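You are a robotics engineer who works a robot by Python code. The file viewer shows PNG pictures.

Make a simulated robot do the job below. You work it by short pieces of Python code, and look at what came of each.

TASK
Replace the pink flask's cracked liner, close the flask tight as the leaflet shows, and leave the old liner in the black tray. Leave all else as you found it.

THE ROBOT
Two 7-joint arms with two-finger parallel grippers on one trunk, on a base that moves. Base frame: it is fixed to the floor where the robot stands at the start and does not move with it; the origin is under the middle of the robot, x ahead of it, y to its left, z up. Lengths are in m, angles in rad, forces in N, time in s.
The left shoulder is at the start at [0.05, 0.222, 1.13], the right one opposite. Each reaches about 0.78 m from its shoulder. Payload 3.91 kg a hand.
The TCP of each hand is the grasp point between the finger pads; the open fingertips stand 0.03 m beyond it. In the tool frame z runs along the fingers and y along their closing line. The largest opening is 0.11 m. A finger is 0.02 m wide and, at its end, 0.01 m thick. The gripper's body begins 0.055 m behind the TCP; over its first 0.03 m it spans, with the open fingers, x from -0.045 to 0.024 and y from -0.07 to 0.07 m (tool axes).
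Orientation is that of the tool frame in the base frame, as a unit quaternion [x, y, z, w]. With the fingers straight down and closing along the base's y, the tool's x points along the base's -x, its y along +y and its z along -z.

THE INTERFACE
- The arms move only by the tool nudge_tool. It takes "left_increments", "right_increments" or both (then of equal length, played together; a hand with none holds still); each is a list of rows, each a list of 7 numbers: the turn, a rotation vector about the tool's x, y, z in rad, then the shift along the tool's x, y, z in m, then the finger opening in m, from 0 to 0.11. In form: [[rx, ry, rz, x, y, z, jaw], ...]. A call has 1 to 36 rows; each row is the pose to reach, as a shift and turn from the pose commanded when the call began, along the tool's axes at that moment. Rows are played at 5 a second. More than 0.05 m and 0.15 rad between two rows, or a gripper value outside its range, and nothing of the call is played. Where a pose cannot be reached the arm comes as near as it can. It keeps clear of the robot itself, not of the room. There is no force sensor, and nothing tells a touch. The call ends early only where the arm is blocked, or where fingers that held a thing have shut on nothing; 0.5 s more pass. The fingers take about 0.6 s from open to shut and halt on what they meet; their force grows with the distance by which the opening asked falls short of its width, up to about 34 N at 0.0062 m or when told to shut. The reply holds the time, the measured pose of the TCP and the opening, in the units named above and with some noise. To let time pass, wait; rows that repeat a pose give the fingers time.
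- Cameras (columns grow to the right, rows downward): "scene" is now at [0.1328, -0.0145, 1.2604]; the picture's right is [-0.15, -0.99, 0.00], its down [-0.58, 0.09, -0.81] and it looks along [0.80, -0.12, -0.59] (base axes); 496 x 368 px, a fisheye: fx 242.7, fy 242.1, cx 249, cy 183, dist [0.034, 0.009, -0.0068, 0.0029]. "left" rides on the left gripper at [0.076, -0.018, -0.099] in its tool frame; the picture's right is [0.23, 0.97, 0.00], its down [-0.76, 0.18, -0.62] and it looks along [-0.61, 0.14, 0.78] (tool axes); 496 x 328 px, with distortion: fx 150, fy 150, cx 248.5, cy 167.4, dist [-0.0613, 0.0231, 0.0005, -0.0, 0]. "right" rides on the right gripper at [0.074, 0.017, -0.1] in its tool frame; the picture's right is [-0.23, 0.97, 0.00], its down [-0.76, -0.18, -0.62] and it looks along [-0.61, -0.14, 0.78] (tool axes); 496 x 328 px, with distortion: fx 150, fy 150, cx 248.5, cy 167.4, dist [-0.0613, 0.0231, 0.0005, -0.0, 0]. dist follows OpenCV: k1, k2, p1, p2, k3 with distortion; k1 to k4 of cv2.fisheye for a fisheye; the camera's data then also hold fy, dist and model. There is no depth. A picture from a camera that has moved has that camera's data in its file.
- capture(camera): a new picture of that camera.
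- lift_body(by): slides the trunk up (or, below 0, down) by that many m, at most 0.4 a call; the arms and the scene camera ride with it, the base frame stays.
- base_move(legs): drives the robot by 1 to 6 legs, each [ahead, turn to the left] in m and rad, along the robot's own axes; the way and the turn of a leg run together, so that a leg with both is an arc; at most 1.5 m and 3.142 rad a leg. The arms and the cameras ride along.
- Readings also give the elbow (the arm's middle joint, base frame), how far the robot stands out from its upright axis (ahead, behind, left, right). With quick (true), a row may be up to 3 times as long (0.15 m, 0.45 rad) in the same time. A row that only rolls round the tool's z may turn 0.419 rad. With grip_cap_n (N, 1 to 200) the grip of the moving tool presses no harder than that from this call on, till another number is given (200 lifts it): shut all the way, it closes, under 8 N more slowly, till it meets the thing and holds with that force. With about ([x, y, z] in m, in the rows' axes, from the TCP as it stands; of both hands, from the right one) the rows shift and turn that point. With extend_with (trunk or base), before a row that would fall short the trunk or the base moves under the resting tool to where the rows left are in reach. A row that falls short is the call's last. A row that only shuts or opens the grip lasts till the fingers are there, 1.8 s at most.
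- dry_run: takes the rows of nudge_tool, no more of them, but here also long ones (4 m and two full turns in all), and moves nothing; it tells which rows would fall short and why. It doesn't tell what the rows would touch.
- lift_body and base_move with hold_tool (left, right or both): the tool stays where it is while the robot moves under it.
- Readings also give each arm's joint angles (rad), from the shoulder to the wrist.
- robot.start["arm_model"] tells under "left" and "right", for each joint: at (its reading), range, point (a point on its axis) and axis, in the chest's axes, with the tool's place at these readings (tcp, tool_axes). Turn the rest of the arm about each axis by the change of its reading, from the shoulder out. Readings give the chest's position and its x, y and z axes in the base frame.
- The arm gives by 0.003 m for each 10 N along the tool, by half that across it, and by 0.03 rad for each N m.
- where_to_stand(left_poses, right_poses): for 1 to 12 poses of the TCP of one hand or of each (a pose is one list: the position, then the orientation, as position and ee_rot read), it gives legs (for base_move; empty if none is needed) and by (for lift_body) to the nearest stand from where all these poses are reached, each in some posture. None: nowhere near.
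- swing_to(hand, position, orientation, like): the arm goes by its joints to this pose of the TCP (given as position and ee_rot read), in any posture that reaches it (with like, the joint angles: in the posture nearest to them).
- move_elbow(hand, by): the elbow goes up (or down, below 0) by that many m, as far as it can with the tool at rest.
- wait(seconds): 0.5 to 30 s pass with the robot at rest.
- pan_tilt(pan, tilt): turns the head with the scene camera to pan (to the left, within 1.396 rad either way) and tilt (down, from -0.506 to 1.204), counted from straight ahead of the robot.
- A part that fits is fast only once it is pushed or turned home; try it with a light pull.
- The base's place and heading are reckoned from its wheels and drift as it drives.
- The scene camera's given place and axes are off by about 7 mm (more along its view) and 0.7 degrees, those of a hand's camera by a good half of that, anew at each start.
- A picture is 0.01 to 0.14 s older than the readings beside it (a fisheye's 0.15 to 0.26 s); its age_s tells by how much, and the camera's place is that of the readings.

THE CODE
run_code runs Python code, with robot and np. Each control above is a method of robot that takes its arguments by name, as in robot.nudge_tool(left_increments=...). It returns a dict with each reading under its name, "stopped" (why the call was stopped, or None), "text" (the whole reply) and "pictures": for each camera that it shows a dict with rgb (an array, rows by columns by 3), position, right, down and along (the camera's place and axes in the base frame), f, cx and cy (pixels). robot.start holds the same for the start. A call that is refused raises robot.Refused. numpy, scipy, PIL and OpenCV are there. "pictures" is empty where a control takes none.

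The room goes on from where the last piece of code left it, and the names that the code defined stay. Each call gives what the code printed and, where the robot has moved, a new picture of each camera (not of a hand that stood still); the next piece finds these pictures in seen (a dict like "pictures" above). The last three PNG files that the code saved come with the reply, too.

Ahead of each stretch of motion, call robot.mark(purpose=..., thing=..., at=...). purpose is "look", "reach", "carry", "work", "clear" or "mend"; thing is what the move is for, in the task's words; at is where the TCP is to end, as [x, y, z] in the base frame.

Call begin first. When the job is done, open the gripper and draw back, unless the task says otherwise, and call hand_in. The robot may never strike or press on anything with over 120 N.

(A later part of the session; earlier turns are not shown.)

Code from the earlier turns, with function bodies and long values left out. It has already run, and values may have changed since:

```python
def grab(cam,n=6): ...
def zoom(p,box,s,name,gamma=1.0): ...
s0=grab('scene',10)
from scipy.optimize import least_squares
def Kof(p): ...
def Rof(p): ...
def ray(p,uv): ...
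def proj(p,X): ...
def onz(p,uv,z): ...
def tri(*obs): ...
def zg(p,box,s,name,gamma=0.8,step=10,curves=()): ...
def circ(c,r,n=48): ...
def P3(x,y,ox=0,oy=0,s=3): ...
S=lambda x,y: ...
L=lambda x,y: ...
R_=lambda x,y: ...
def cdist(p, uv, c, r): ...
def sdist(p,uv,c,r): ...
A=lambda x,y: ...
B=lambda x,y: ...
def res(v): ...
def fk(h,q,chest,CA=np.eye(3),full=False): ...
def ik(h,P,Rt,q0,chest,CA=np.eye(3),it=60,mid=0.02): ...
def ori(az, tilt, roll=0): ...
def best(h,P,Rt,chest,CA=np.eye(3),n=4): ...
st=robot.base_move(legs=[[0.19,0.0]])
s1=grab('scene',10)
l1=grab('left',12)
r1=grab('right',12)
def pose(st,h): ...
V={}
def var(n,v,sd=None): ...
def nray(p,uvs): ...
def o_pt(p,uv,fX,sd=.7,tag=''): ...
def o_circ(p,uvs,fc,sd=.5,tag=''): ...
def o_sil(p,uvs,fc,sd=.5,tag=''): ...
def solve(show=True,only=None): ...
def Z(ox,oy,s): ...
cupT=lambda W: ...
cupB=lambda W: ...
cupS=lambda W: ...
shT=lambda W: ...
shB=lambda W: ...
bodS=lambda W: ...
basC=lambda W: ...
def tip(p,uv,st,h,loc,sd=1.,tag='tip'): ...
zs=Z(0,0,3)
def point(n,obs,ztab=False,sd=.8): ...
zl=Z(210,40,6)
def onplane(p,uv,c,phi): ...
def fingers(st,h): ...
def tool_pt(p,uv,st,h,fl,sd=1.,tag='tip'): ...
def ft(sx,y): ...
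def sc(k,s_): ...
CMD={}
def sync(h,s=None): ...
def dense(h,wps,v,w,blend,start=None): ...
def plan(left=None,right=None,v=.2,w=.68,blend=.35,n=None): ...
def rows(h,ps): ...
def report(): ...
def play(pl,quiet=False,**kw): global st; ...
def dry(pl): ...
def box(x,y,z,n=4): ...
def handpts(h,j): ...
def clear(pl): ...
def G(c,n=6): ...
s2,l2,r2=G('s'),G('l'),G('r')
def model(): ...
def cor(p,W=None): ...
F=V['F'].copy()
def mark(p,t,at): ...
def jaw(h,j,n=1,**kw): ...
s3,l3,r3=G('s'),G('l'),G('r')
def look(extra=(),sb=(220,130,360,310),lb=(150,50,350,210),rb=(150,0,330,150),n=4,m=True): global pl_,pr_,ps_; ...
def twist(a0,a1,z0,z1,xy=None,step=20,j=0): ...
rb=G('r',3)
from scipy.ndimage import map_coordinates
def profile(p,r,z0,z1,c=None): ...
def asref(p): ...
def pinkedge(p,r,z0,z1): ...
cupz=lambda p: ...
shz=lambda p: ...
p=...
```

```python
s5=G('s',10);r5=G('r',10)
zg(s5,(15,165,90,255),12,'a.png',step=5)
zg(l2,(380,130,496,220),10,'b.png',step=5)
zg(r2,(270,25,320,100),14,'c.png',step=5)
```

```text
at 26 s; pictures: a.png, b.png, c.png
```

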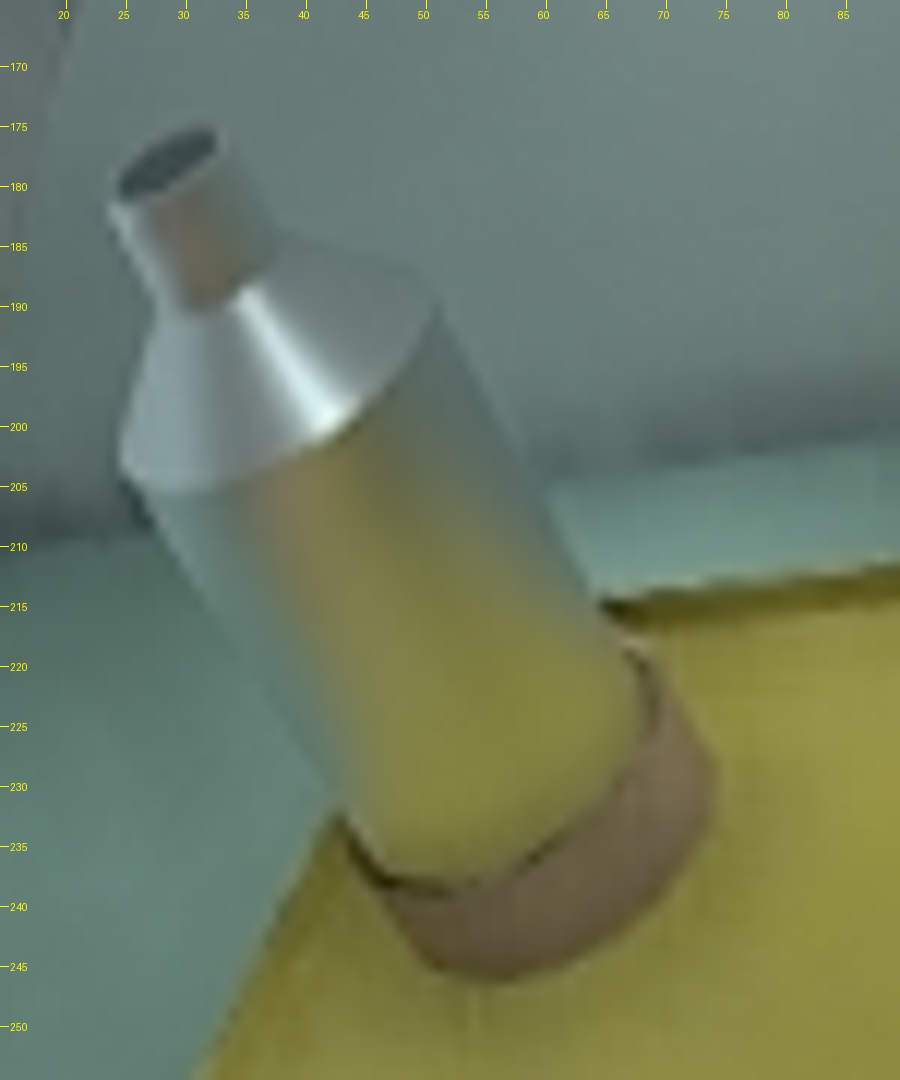

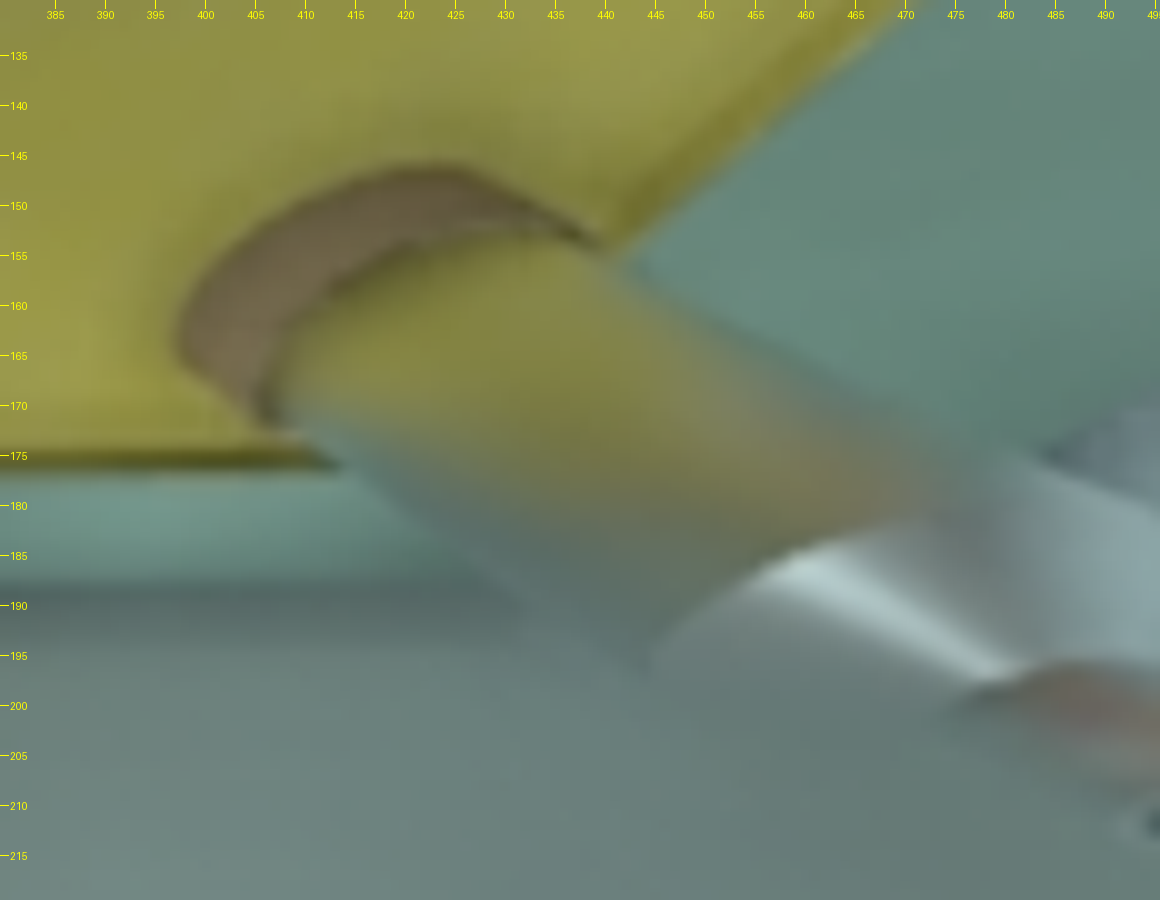

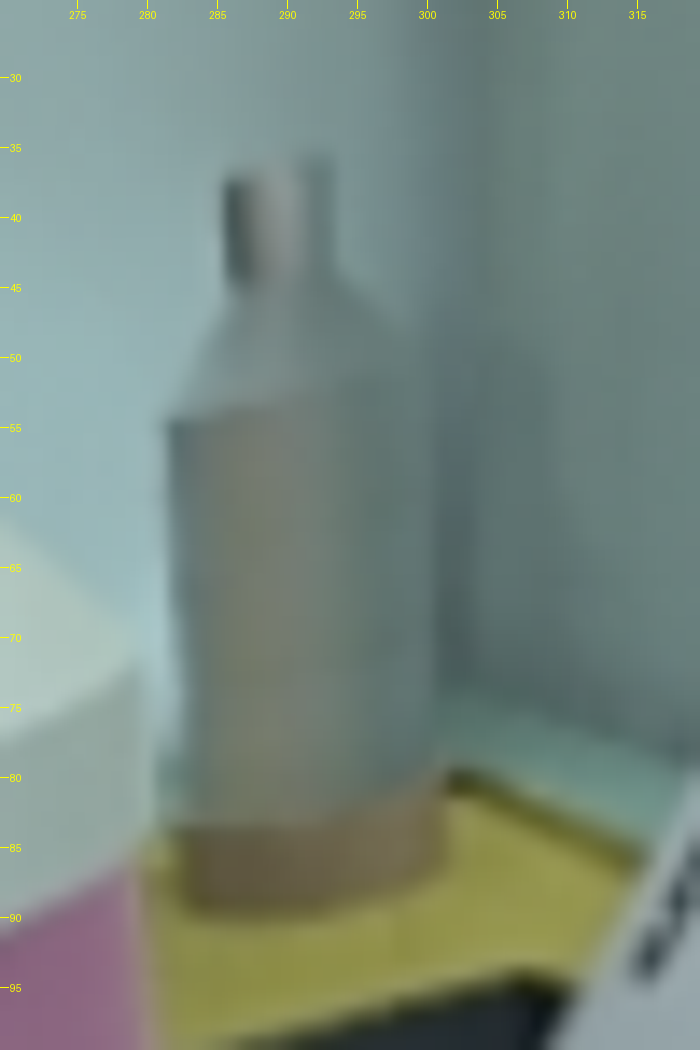

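```python
var('N',[.83,.53]);var('card',[.808,.843,.05]);var('lin',[.972,.046,.997,1.03,.018])
cdB=lambda W:(*W['N'],W['card'][0],W['card'][2]);cdT=lambda W:(*W['N'],W['card'][1],W['card'][2]);liS=lambda W:(*W['N'],W['lin'][1]);liC=lambda W:(*W['N'],W['lin'][0],W['lin'][1])
nkB=lambda W:(*W['N'],W['lin'][2],W['lin'][4]);nkS=lambda W:(*W['N'],W['lin'][4]);nkT=lambda W:np.r_[W['N'],W['lin'][3]]
z=Z(15,165,12)
o_circ(s5,z((440,973),(500,984),(640,922),(716,800)),cdB,tag='s5cd');o_circ(s5,z((560,858),(450,897)),cdT);o_sil(s5,z((160,545),(320,790),(480,385),(590,590)),liS,tag='s5li');o_circ(s5,z((330,440),(180,490)),liC)
o_circ(s5,z((240,290)),nkB);o_sil(s5,z((130,255),(255,190)),nkS);o_pt(s5,z((167,166))[0],nkT,.5)
z=Z(380,130,10)
o_circ(l2,z((174,340),(290,203),(440,160)),cdB,tag='l2cd');o_circ(l2,z((370,252)),cdT);o_sil(l2,z((1060,468),(480,565)),liS,1,tag='l2li');o_circ(l2,z((780,560)),liC);o_circ(l2,z((1010,677)),nkB)
z=Z(270,25,14)
o_circ(r2,z((300,921),(420,892)),cdB,tag='r2cd');o_circ(r2,z((300,825)),cdT);o_sil(r2,z((165,480),(180,750),(436,480)),liS,tag='r2li');o_circ(r2,z((260,408)),liC);o_circ(r2,z((265,287)),nkB);o_sil(r2,z((224,230),(335,220)),nkS);o_pt(r2,z((278,165))[0],nkT,.5)
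o_circ(s0,[B(*q) for q in [(410,942),(480,955),(600,900),(683,810)]],cdB,tag='s0cd');o_circ(s0,[B(350,432)],liC);o_circ(s0,[B(300,302)],nkB)
o_circ(l1,zl((880,771),(800,801)),cdB,tag='l1cd');o_pt(l1,zl((1132,1210))[0],nkT,.5);o_circ(l1,zl((1040,1028),(1143,1045)),liC)
solve(False)
for k in ('F','zt','N','card','lin','cs','cl','cr','yFL','yBR'):print(k,V[k])
L1=cor(l1);S1=cor(s1);R1=cor(r1);zr=Z(170,20,5)
for zz in (.815,.82):
    print([onz(L1,uv,zz)[:2] for uv in zl((680,208),(1443,376),(403,897))])
print('black rim corners')
for a,b,c in [((100,152),(617,868),(893,325)),((555,182),(403,915),(1338,163)),((418,790),(402,660),(1180,648))]:
    print(tri((L1,zl(a)[0]),(S1,zs(b)[0]),(R1,zr(c)[0])))
print(tri((L1,zl((118,782))[0]),(S1,zs((556,634))[0])))
print('floor corner',tri((L1,zl((399,746))[0]),(S1,zs((420,688))[0]),(R1,zr((1137,625))[0])))
```

```text
F [ 0.6203 -0.1202]
zt [0.8051]
N [0.8302 0.5298]
card [0.8029 0.8355 0.0517]
lin [0.9695 0.0467 1.0004 1.0306 0.0177]
cs [ 0.0056  0.002   0.0034  0.0021 -0.0059 -0.0024]
cl [-0.0007  0.0073 -0.0023 -0.0046  0.0025 -0.004 ]
cr [-0.0014 -0.      0.0047 -0.0146  0.0075  0.0019]
yFL [0.5396 0.5824 0.8215]
yBR [0.9258 0.2735 0.8159]
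[array([0.5543, 0.2488]), array([0.5355, 0.5866]), array([0.9273, 0.2737])]
[array([0.5542, 0.2466]), array([0.5357, 0.58  ]), array([0.9225, 0.2711])]
black rim corners
(array([0.5907, 0.0351, 0.8251]), [array([-1.6,  1.7]), array([0.9, 3.2]), array([2.1, 1. ])])
(array([0.5591, 0.1922, 0.8433]), [array([0.3, 0.9]), array([ 0.9, -0.1]), array([ 1.2, -1.3])])
(array([0.8196, 0.2375, 0.8486]), [array([0.1, 0.4]), array([0.5, 0.8]), array([0.5, 0.3])])
(array([0.8582, 0.0888, 0.8352]), [array([ 0.3, -0.2]), array([ 0.3, -0.3])])
floor corner (array([0.8141, 0.2289, 0.8198]), [array([-0.2,  0.1]), array([-0.2, -0.5]), array([-0.2, -0.5])])
at 26 s; pictures: none, as the robot has not moved
```

```python
SC=np.array([.63,.51])
mark('carry',"flask's cup",[*SC,.852])
pl=plan(left=[([*F,1.16],ori(263,0),0,.12),([.625,.15,1.12],ori(235,0)),([*SC,.95],ori(190,0)),([*SC,.862],ori(185,0),0,.13)],blend=.3)
print(len(pl['left']));play(pl)
log=[]
play(plan(left=[([*SC,.851],)],v=.02))
s6,l6,r6=look(sb=(235,165,325,265),lb=(170,60,330,200),rb=(170,0,300,110));
```

```text
25
left [0.6293 0.5078 0.859 ] err mm [-0.7 -2.2 -3. ] rot err [-0.01  -0.002  0.003] w 0.0571 q [ 1.5   1.18 -1.99  1.21 -1.4   1.11  0.08]
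right [ 0.6214 -0.2127  0.9523] err mm [-0.3  1.5  0.4] rot err [-0.002 -0.008 -0.002] w 0.0137 q [ 0.83  0.99 -1.27  1.29 -0.19  1.34 -2.01]
t 31.8 chest [0.1898, -0.0017, 1.1924] stopped None
left [0.6277 0.5099 0.8493] err mm [-2.3 -0.1 -1.7] rot err [-0.008  0.002  0.007] w 0.0571 q [ 1.47  1.17 -1.99  1.19 -1.39  1.09  0.07]
right [ 0.6214 -0.2126  0.9523] err mm [-0.3  1.6  0.4] rot err [-0.004 -0.01   0.006] w 0.0137 q [ 0.83  0.99 -1.27  1.29 -0.19  1.34 -2.01]
t 32.7 chest [0.1897, -0.0018, 1.1925] stopped None
at 33 s; pictures: scene, right, left, a.png, b.png, c.png
```

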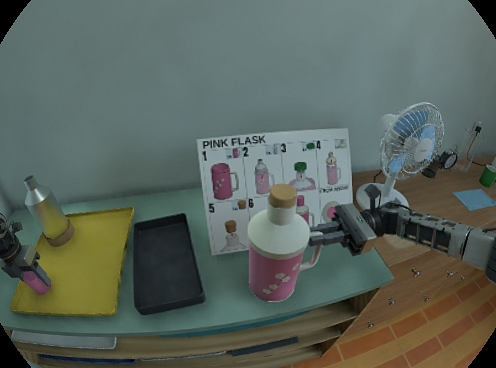

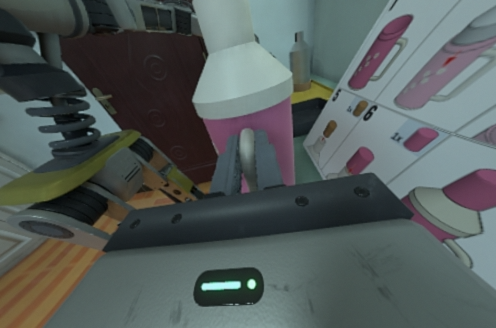

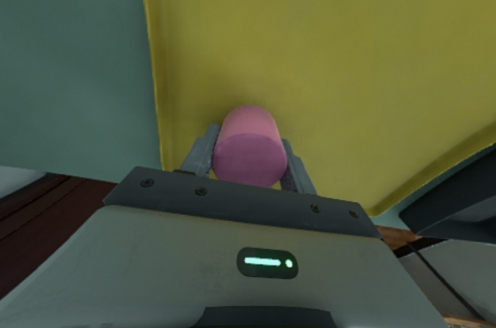

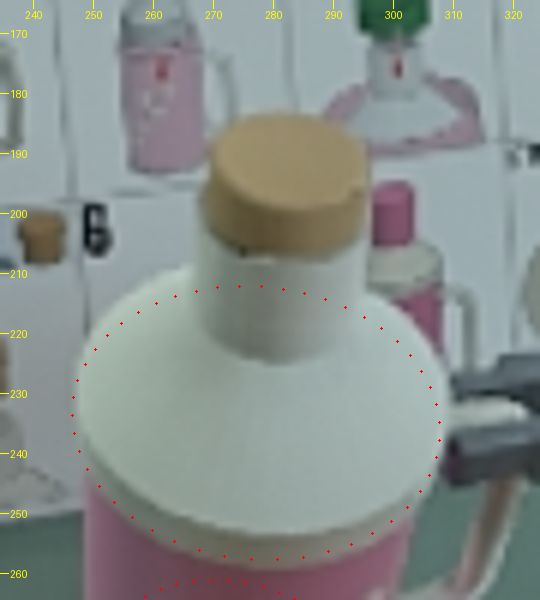

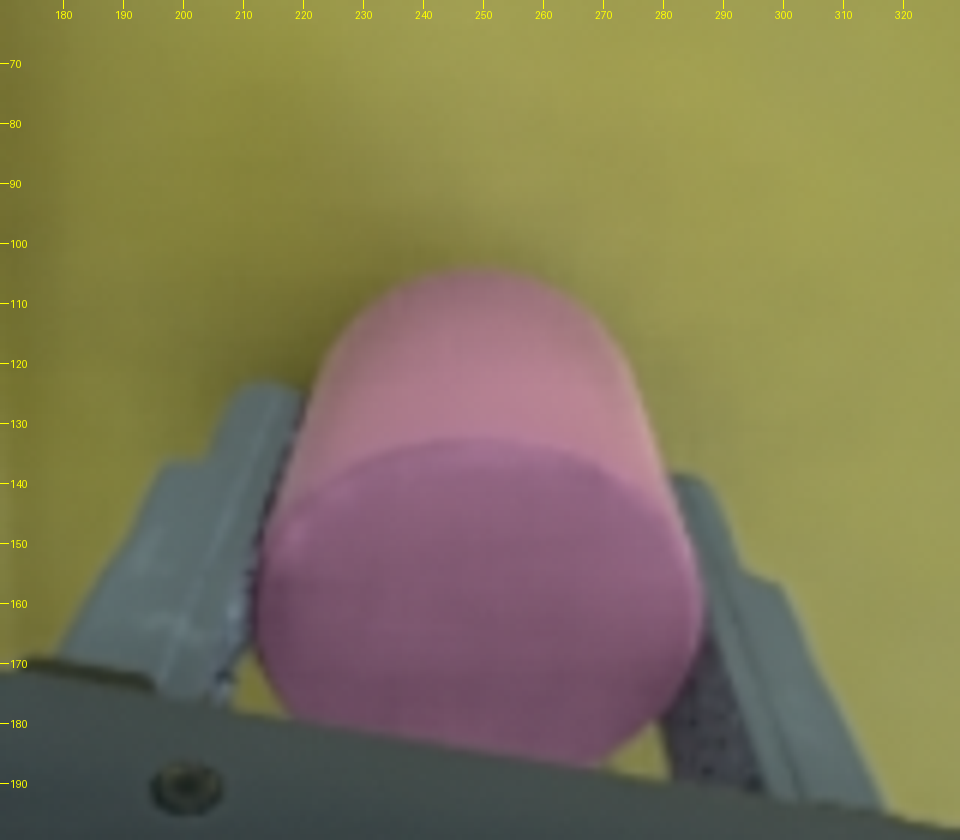

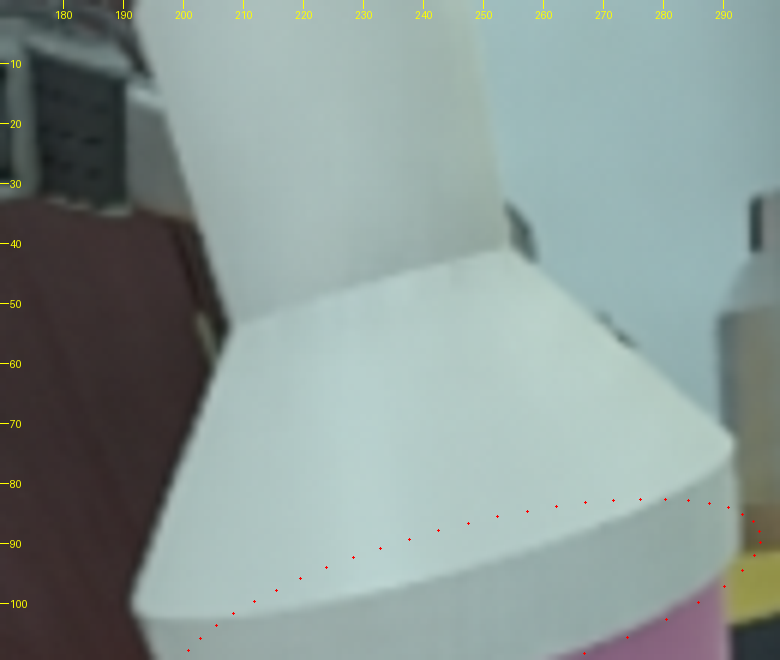

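```python
def down(dz,h='left',v=.02):
    z0=st[h+'_position'][2];P=CMD[h][0]+[0,0,-dz];play(plan(**{h:[(P,)]},v=v),quiet=True);d=z0-st[h+'_position'][2]
    print('asked %.1f moved %.1f mm'%(dz*1e3,d*1e3),st[h+'_position'],'err',np.round((st[h+'_position']-P)*1e3,1),'w',st[h+'_width']);return d
down(.004)
s6=G('s',10);zg(cor(s6),(255,175,310,235),16,'a.png',step=5)
for p in (s6,r6):
    zs_,c=profile(p,.0235,1.015,1.10)
    print(np.c_[zs_,c][::10].round(3).tolist())
```

```text
asked 4.0 moved 0.3 mm [0.6282, 0.5097, 0.849] err [-1.8 -0.3  2. ] w 0.0571
[[1.015, 128.385, 144.524, 138.38], [1.017, 128.723, 144.783, 138.511], [1.019, 129.929, 145.421, 138.947], [1.021, 126.336, 140.577, 133.658], [1.023, 106.81, 119.008, 111.462], [1.025, 88.565, 98.441, 90.162], [1.027, 83.493, 91.705, 82.753], [1.029, 84.923, 92.294, 83.009], [1.031, 86.426, 93.476, 83.959], [1.033, 87.556, 94.499, 84.858], [1.035, 88.534, 95.358, 85.702], [1.037, 90.269, 96.98, 87.172], [1.039, 90.273, 96.945, 87.14], [1.041, 90.551, 97.153, 87.377], [1.043, 91.088, 97.585, 87.842], [1.045, 91.73, 98.144, 88.467], [1.047, 91.913, 98.382, 88.746], [1.049, 92.297, 98.896, 89.22], [1.051, 91.971, 98.601, 88.977], [1.053, 91.471, 98.176, 88.65], [1.055, 90.538, 97.31, 87.886], [1.057, 89.916, 96.853, 87.689], [1.059, 92.284, 98.894, 89.973], [1.061, 101.452, 106.019, 95.907], [1.063, 87.132, 86.945, 73.51], [1.065, 72.374, 66.672, 49.125], [1.067, 69.83, 60.428, 39.598], [1.069, 72.739, 61.947, 39.766], [1.071, 73.863, 63.116, 40.405], [1.073, 74.791, 64.101, 41.082], [1.075, 74.996, 64.302, 40.775], [1.077, 77.816, 67.002, 42.261], [1.079, 90.029, 78.916, 51.795], [1.081, 113.451, 101.823, 71.5], [1.083, 129.525, 117.224, 83.937], [1.085, 132.895, 120.095, 85.195], [1.087, 132.329, 119.564, 84.051], [1.089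, 131.713, 119.324, 83.764], [1.091, 131.481, 119.359, 84.082], [1.093, 132.44, 120.309, 85.263], [1.095, 132.714, 120.546, 85.589], [1.097, 132.924, 120.634, 85.829], [1.099, 132.676, 120.32, 85.771]]
[[1.015, 166.64, 193.605, 189.139], [1.017, 167.139, 193.887, 189.257], [1.019, 166.612, 193.229, 188.756], [1.021, 164.963, 191.021, 186.851], [1.023, 163.293, 189.529, 185.39], [1.025, 163.735, 189.881, 186.132], [1.027, 153.78, 177.933, 174.377], [1.029, 138.244, 160.821, 157.449], [1.031, 140.643, 163.343, 159.304], [1.033, 143.469, 166.28, 162.312], [1.035, 146.334, 169.44, 165.644], [1.037, 147.908, 171.346, 167.834], [1.039, 149.134, 172.715, 168.982], [1.041, 150.078, 173.596, 169.699], [1.043, 150.316, 173.709, 169.793], [1.045, 150.874, 174.189, 170.018], [1.047, 150.656, 173.848, 169.85], [1.049, 151.024, 173.932, 169.876], [1.051, 151.614, 174.787, 170.791], [1.053, 151.419, 174.412, 170.772], [1.055, 101.982, 117.178, 114.599], [1.057, 0.0, 0.0, 0.0], [1.059, 0.0, 0.0, 0.0], [1.061, 0.0, 0.0, 0.0], [1.063, 0.0, 0.0, 0.0], [1.065, 0.0, 0.0, 0.0], [1.067, 0.0, 0.0, 0.0], [1.069, 0.0, 0.0, 0.0], [1.071, 0.0, 0.0, 0.0], [1.073, 0.0, 0.0, 0.0], [1.075, 0.0, 0.0, 0.0], [1.077, 0.0, 0.0, 0.0], [1.079, 0.0, 0.0, 0.0], [1.081, 0.0, 0.0, 0.0], [1.083, 0.0, 0.0, 0.0], [1.085, 0.0, 0.0, 0.0], [1.087, 0.0, 0.0, 0.0], [1.089, 0.0, 0.0, 0.0], [1.091, 0.0, 0.0, 0.0], [1.093, 0.0, 0.0, 0.0], [1.095, 0.0, 0.0, 0.0], [1.097, 0.0, 0.0, 0.0], [1.099, 0.0, 0.0, 0.0]]
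at 33 s; pictures: scene, right, a.png
```

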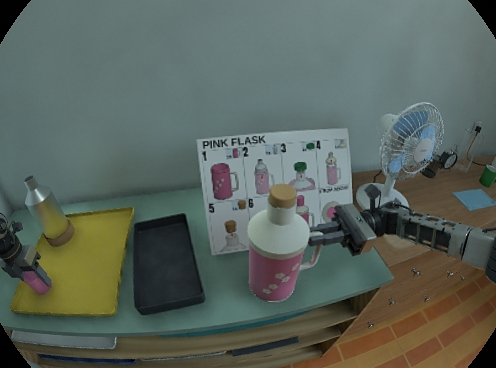

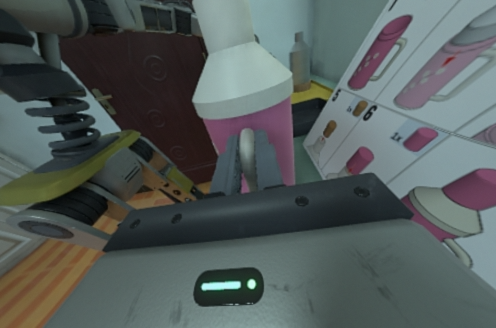

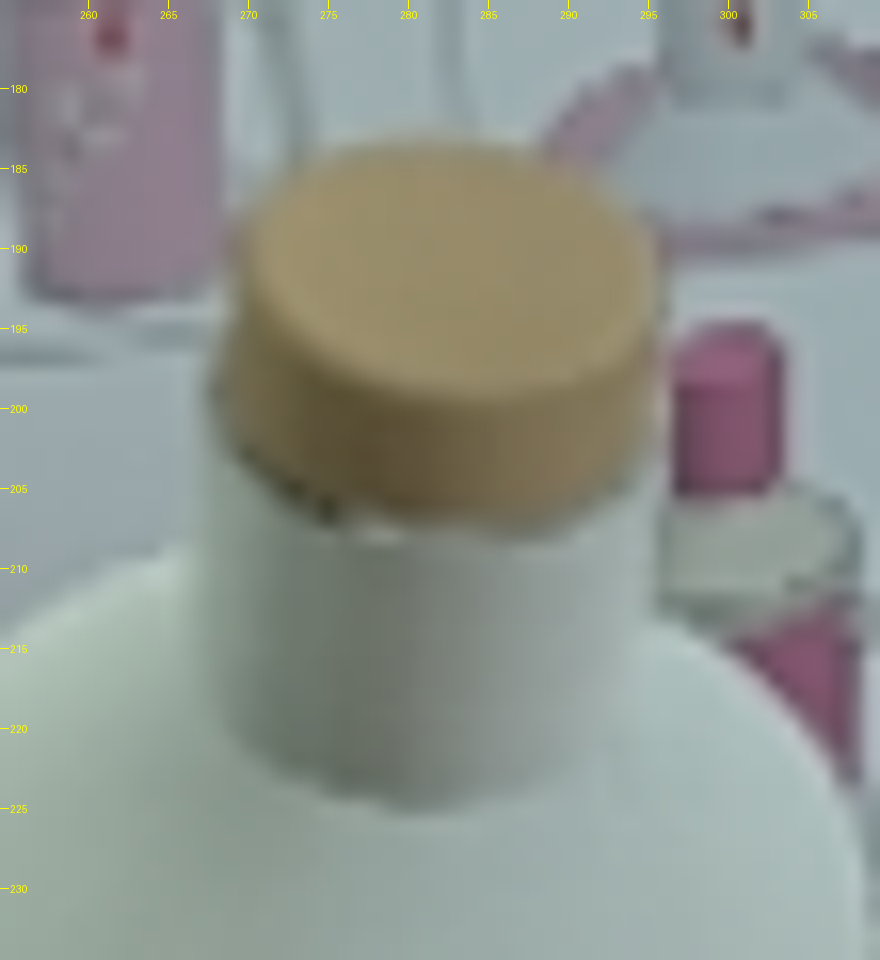

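```python
ZY=.803;cupAt=pose(st,'left');lcup=G('l',4)
mark('clear',"flask's cup",[*SC,.93])
jaw('left',.08,quiet=True);lcup2=G('l',4);stcup=st
mark('reach',"flask's cork",[*F,1.096])
pl=plan(left=[([*SC,.95],ori(183,0),.08,.16),([.622,.12,1.15],ori(140,0),.075),([*F,1.15],ori(120,0),.07),([*F,1.13],ori(120,0),.07,.08)],blend=.3)
play(pl)
def ck(): return [circ((*F,1.082),.022),circ((*F,1.065),.0235),circ((*F,1.027),.0235)]
s7,l7,r7=look(ck(),sb=(235,140,335,250),lb=(180,40,320,180));st7=st
```

```text
left [ 0.6212 -0.1203  1.1321] err mm [ 0.6 -0.3  2.1] rot err [-0.009  0.005 -0.   ] w 0.0712 q [ 1.93 -0.18 -1.63  1.05 -1.19  1.63  0.19]
right [ 0.6223 -0.2138  0.9514] err mm [ 0.6  0.4 -0.5] rot err [-0.004 -0.008  0.004] w 0.0137 q [ 0.83  0.99 -1.28  1.29 -0.19  1.34 -2.01]
t 38.9 chest [0.1907, -0.0017, 1.1939] stopped None
at 39 s; pictures: scene, right, left, a.png, b.png, c.png
```

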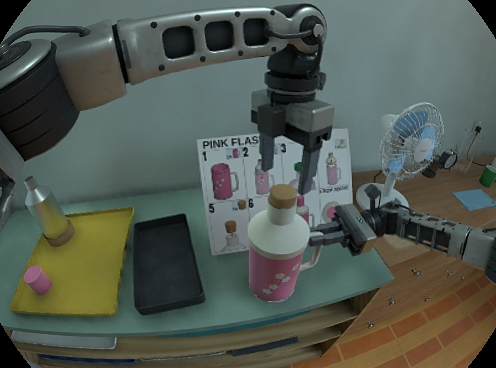

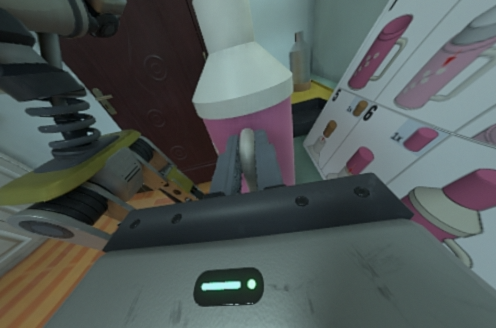

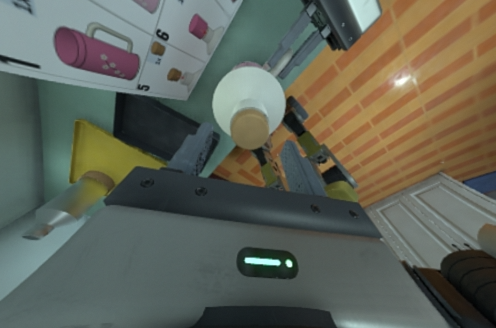

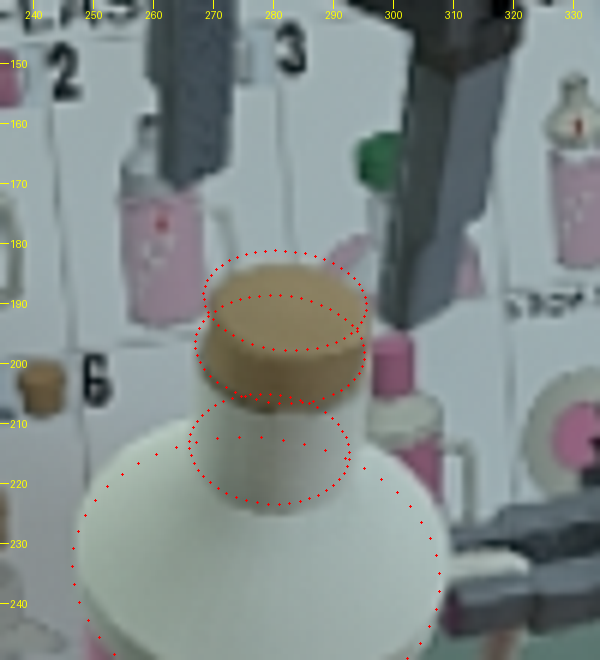

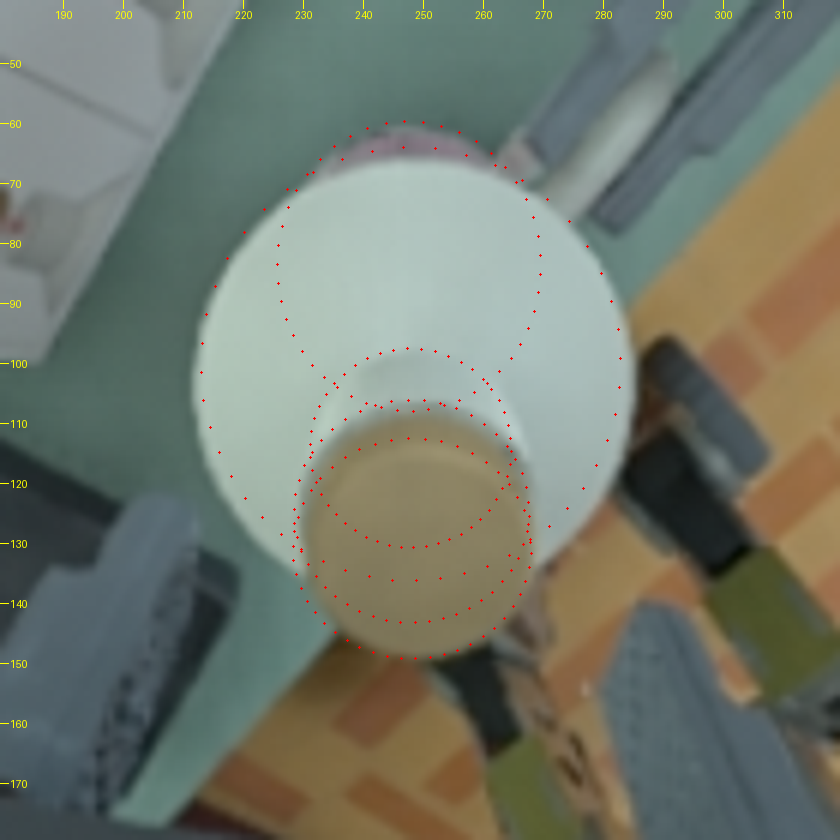

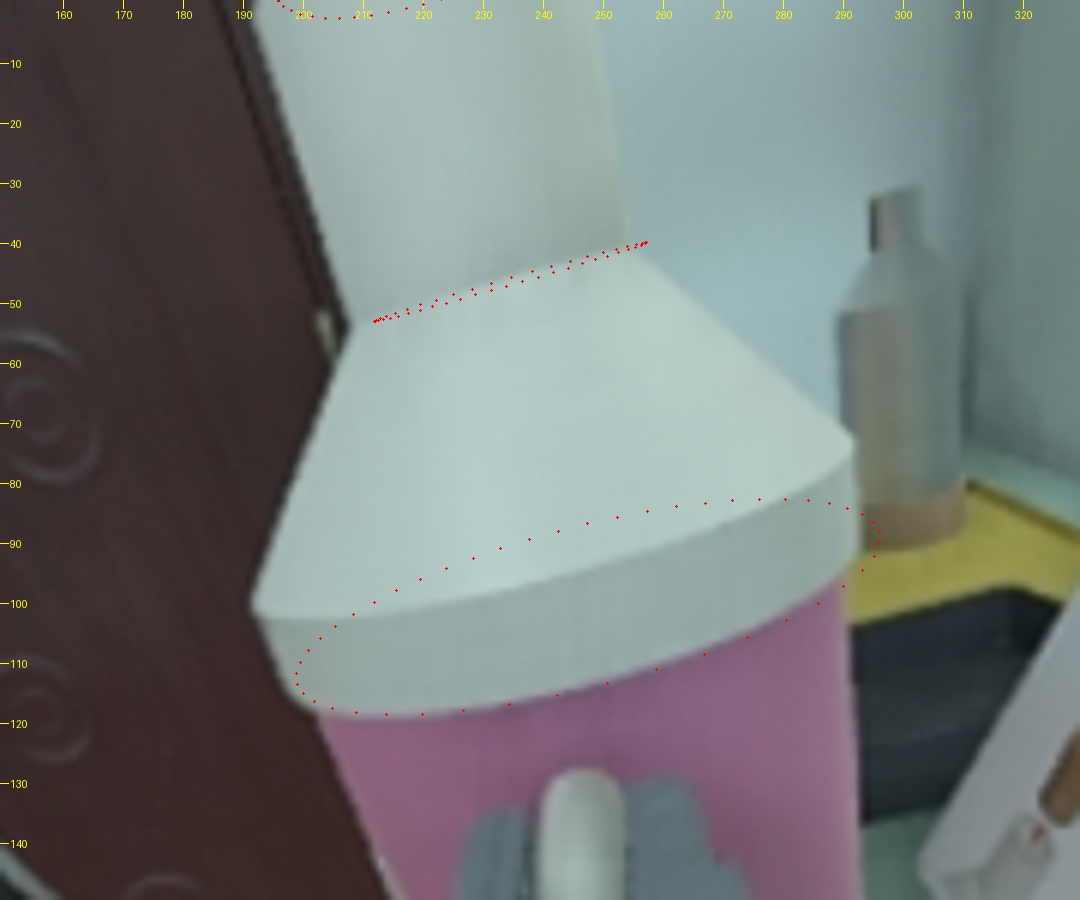

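```python
F=np.array([.6196,-.120])
play(plan(left=[([*F,1.0955],ori(120,0),.062)],v=.06))
jaw('left',0,grip_cap_n=25);corkGrip=pose(st,'left');lck0=G('l',4)
mark('work',"flask's cork",[*F,1.108])
play({'left':twist(120,135,1.0955,1.108,step=4)})
look(ck(),sb=(235,140,335,250),lb=(180,60,320,200));
```

```text
left [ 0.6195 -0.1198  1.0972] err mm [-0.1  0.2  1.7] rot err [-0.01   0.006 -0.   ] w 0.0631 q [ 1.88 -0.17 -1.67  1.12 -1.23  1.57  0.22]
right [ 0.6223 -0.2139  0.9513] err mm [ 0.6  0.3 -0.6] rot err [-0.002 -0.006 -0.   ] w 0.0137 q [ 0.83  0.99 -1.28  1.28 -0.19  1.34 -2.01]
t 40.4 chest [0.1907, -0.0017, 1.1939] stopped None
left [ 0.6197 -0.1195  1.0961] err mm [0.1 0.5 0.6] rot err [-0.01   0.006 -0.002] w 0.0422 q [ 1.88 -0.17 -1.66  1.11 -1.23  1.57  0.22]
right [ 0.6225 -0.2138  0.9514] err mm [ 0.8  0.4 -0.5] rot err [-0.003 -0.005  0.001] w 0.0137 q [ 0.83  0.99 -1.27  1.29 -0.18  1.33 -2.01]
t 41.7 chest [0.1906, -0.0018, 1.1939] stopped None
left [ 0.6191 -0.1201  1.1098] err mm [-0.5 -0.1  1.8] rot err [-0.002  0.005  0.003] w 0.0422 q [ 1.91 -0.18 -1.67  1.09 -1.2   1.58  0.47]
right [ 0.6219 -0.2136  0.9514] err mm [ 0.2  0.6 -0.5] rot err [-0.001 -0.005  0.007] w 0.0137 q [ 0.83  0.99 -1.28  1.28 -0.19  1.34 -2.01]
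t 43.1 chest [0.1906, -0.0017, 1.1939] stopped None
at 43 s; pictures: scene, right, left, a.png, b.png, c.png
```

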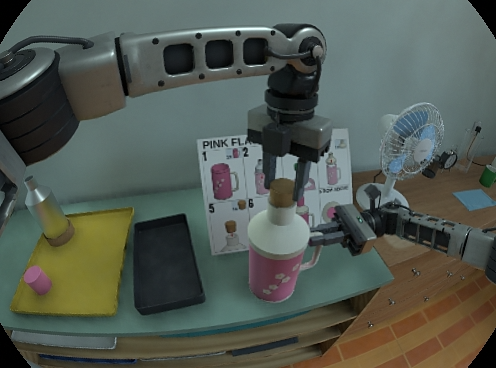

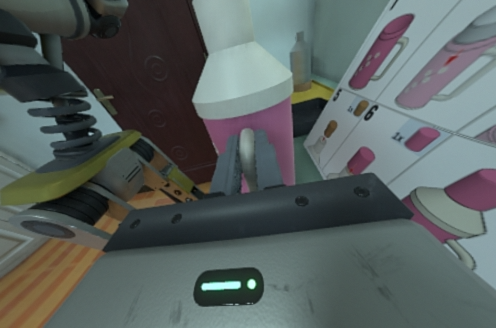

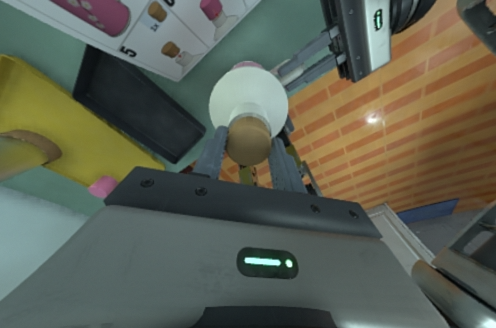

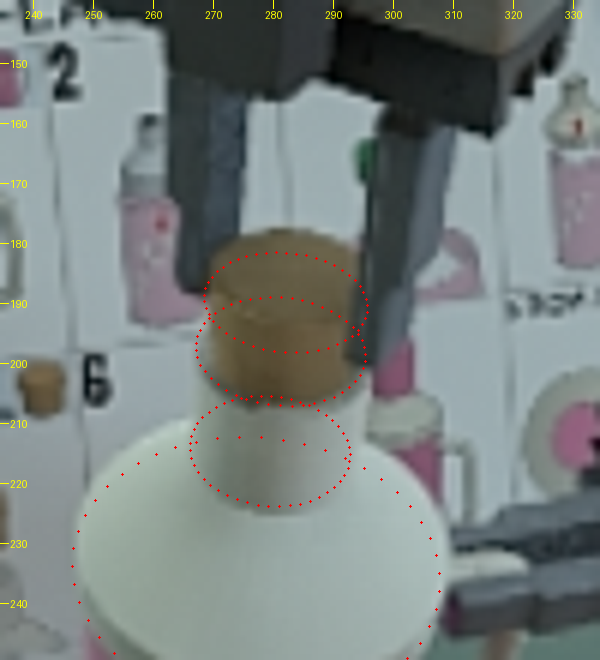

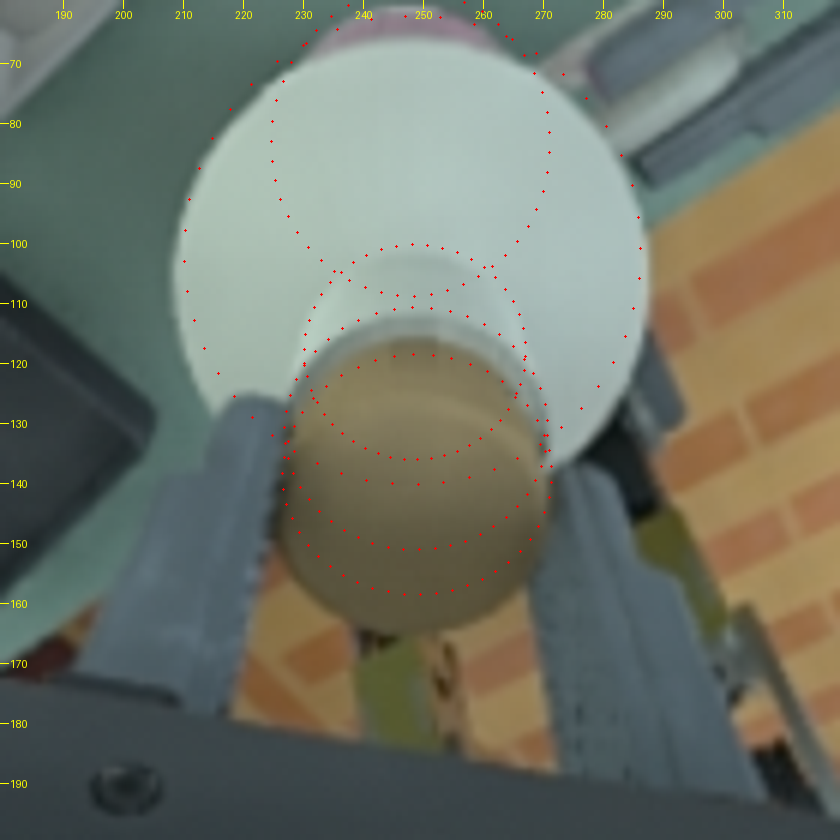

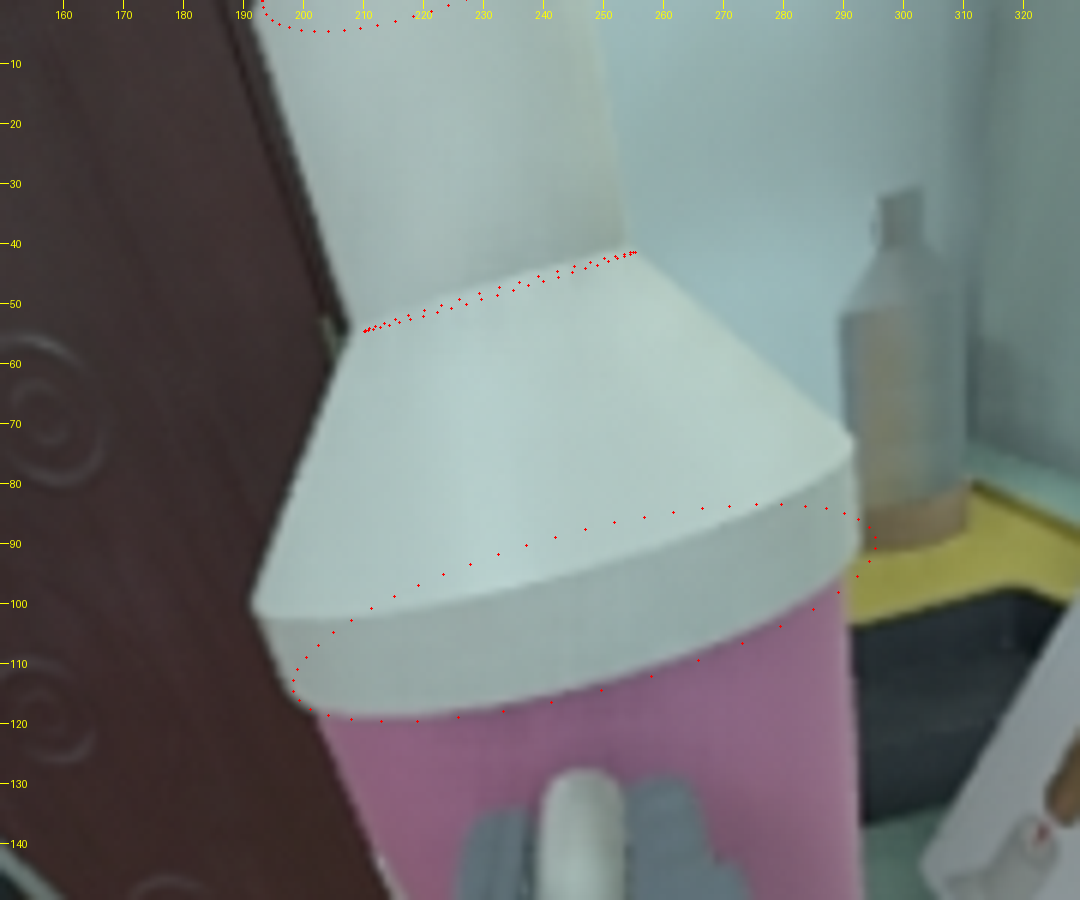

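```python
SK=np.array([.605,.41])
mark('carry',"flask's cork",[*SK,.86])
play(plan(left=[([*F,1.16],ori(140,0))],v=.1))
s8,l8,r8=look([],sb=(245,135,325,235),lb=(180,60,320,200),m=False);st8=st
zg(cor(s8),(250,140,320,230),12,'a.png',step=5)
```

```text
left [ 0.6204 -0.1186  1.1602] err mm [0.8 1.4 0.2] rot err [-0.005  0.004 -0.002] w 0.0422 q [ 2.   -0.2  -1.62  1.   -1.14  1.68  0.51]
right [ 0.622  -0.2136  0.9514] err mm [ 0.3  0.6 -0.5] rot err [-0.002 -0.004  0.006] w 0.0137 q [ 0.83  0.99 -1.28  1.28 -0.19  1.34 -2.01]
t 44.3 chest [0.1905, -0.0017, 1.1939] stopped None
at 44 s; pictures: scene, right, left, b.png, c.png, a.png
```

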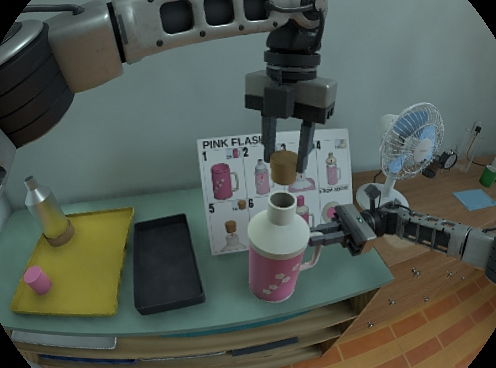

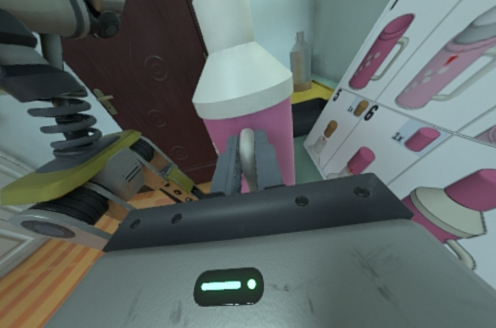

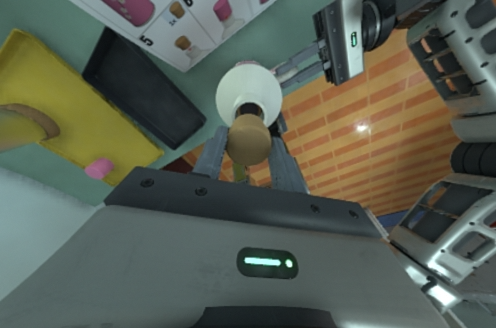

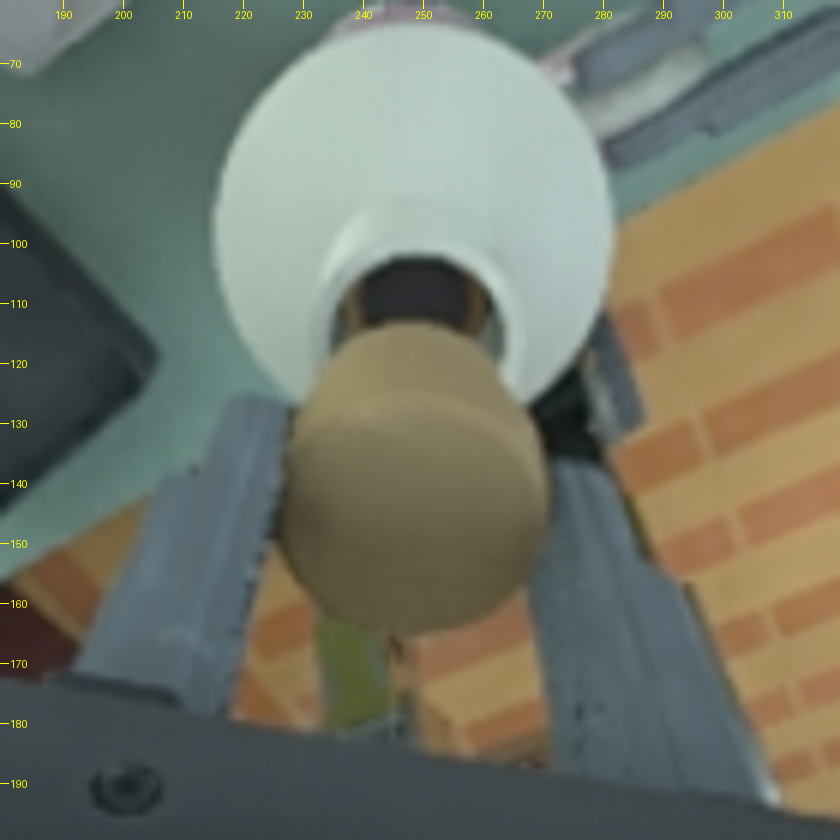

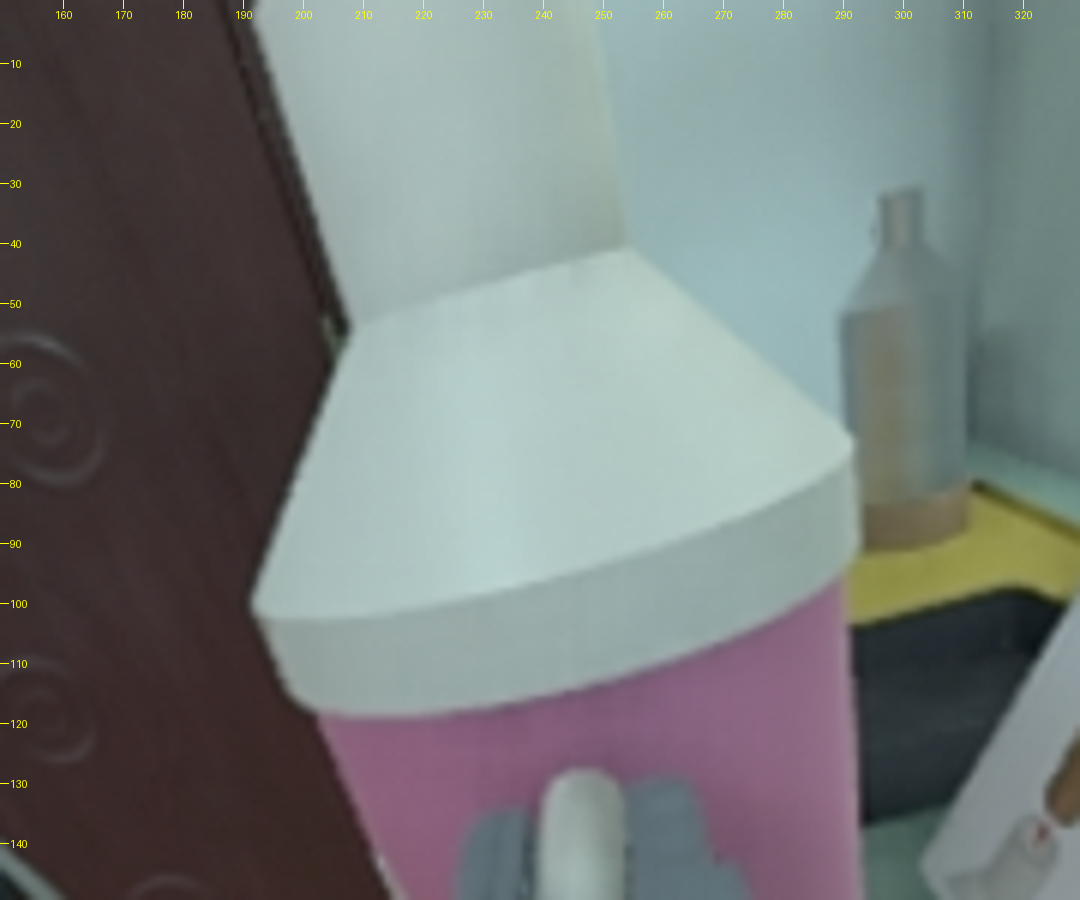

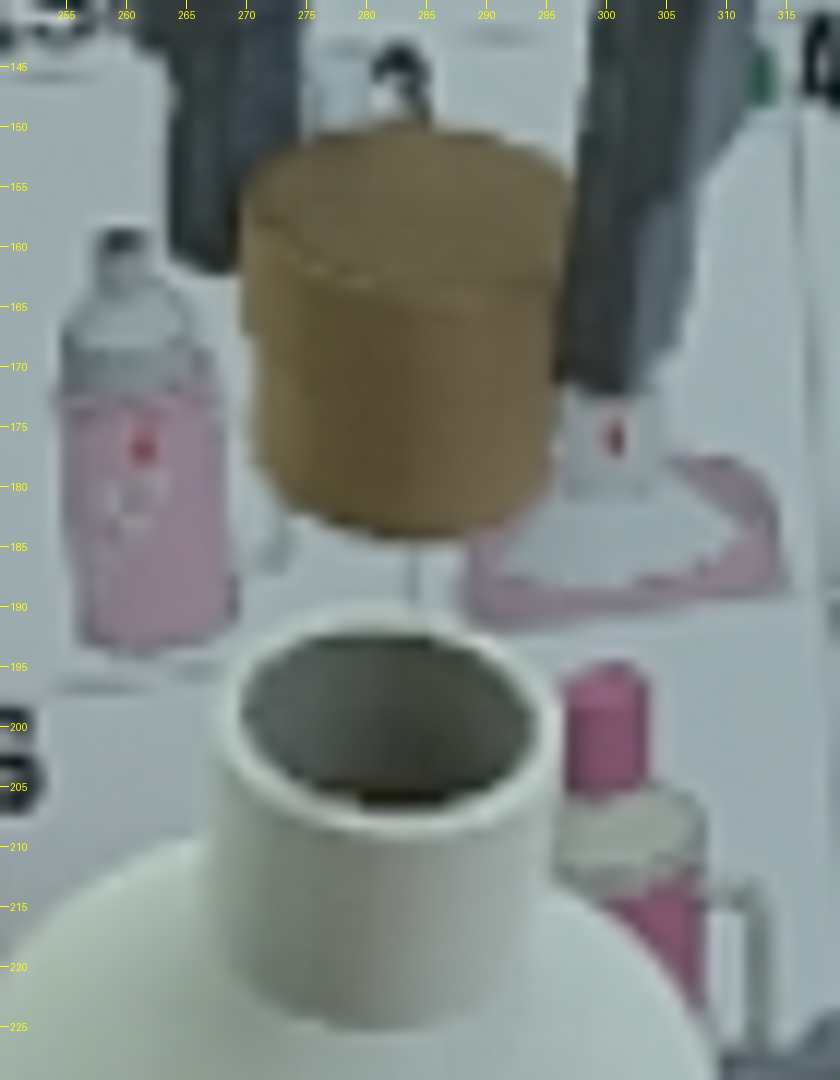

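```python
def fitc(p,uvs,c,z,r,free='zr'):
    q=cor(p);d=dict(x=c[0],y=c[1],z=z,r=r)
    def res(v):
        e={**d,**dict(zip(free,v))};return [cdist(q,uv,(e['x'],e['y'],e['z']),e['r']) for uv in uvs]
    f=least_squares(res,[d[k] for k in free],x_scale=.005);return dict(zip(free,np.round(f.x,4))),np.round(f.fun,1)
z=Z(250,140,12);Pt=pose(st,'left')[0]
a=fitc(s8,z((405,124),(420,291),(241,205)),Pt,1.146,.0215);b=fitc(s8,z((410,541),(256,455),(553,465)),Pt,1.105,.02);print(a,b)
print('neck',fitc(s8,z((385,632),(385,811),(238,718),(538,722)),F,1.065,.02),fitc(s8,z((385,613),(385,836),(216,718),(561,722)),F,1.065,.02))
ckoff=Pt[2]-b[0]['z'];print(ckoff)
zdown=ZY+ckoff
pl=plan(left=[([.615,.1,1.14],ori(125,0)),([*SK,.95],ori(95,0)),([*SK,zdown+.010],ori(90,0),0,.13)],blend=.3)
play(pl)
for k in range(3):
    if down(.009 if k==0 else .003)<(.007 if k==0 else .0015):break
look([],sb=(10,200,140,330),lb=(180,60,320,200),m=False);
```

```text
({'z': np.float64(1.1432), 'r': np.float64(0.0214)}, array([-0.2, -0.3,  0.2])) ({'z': np.float64(1.1069), 'r': np.float64(0.0197)}, array([ 0.4, -0.8,  0.6]))
neck ({'z': np.float64(1.062), 'r': np.float64(0.0205)}, array([-0.6, -0.2, -0.4,  0.9])) ({'z': np.float64(1.0617), 'r': np.float64(0.0241)}, array([-0.1,  0.2, -0.8,  0.8]))
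0.0532999999999999
left [0.603  0.4107 0.8635] err mm [-2.   0.7 -2.8] rot err [-0.007  0.001 -0.   ] w 0.0422 q [ 1.5   1.23 -1.94  1.62 -1.61  1.13 -1.17]
right [ 0.622  -0.2139  0.9513] err mm [ 0.3  0.3 -0.6] rot err [-0.003 -0.007  0.007] w 0.0137 q [ 0.83  0.99 -1.28  1.29 -0.19  1.34 -2.01]
t 48.8 chest [0.1912, -0.0007, 1.1918] stopped None
asked 9.0 moved 4.6 mm [0.6045, 0.4098, 0.8589] err [-0.5 -0.2  1.6] w 0.0422
at 50 s; pictures: scene, right, left, a.png, b.png, c.png
```

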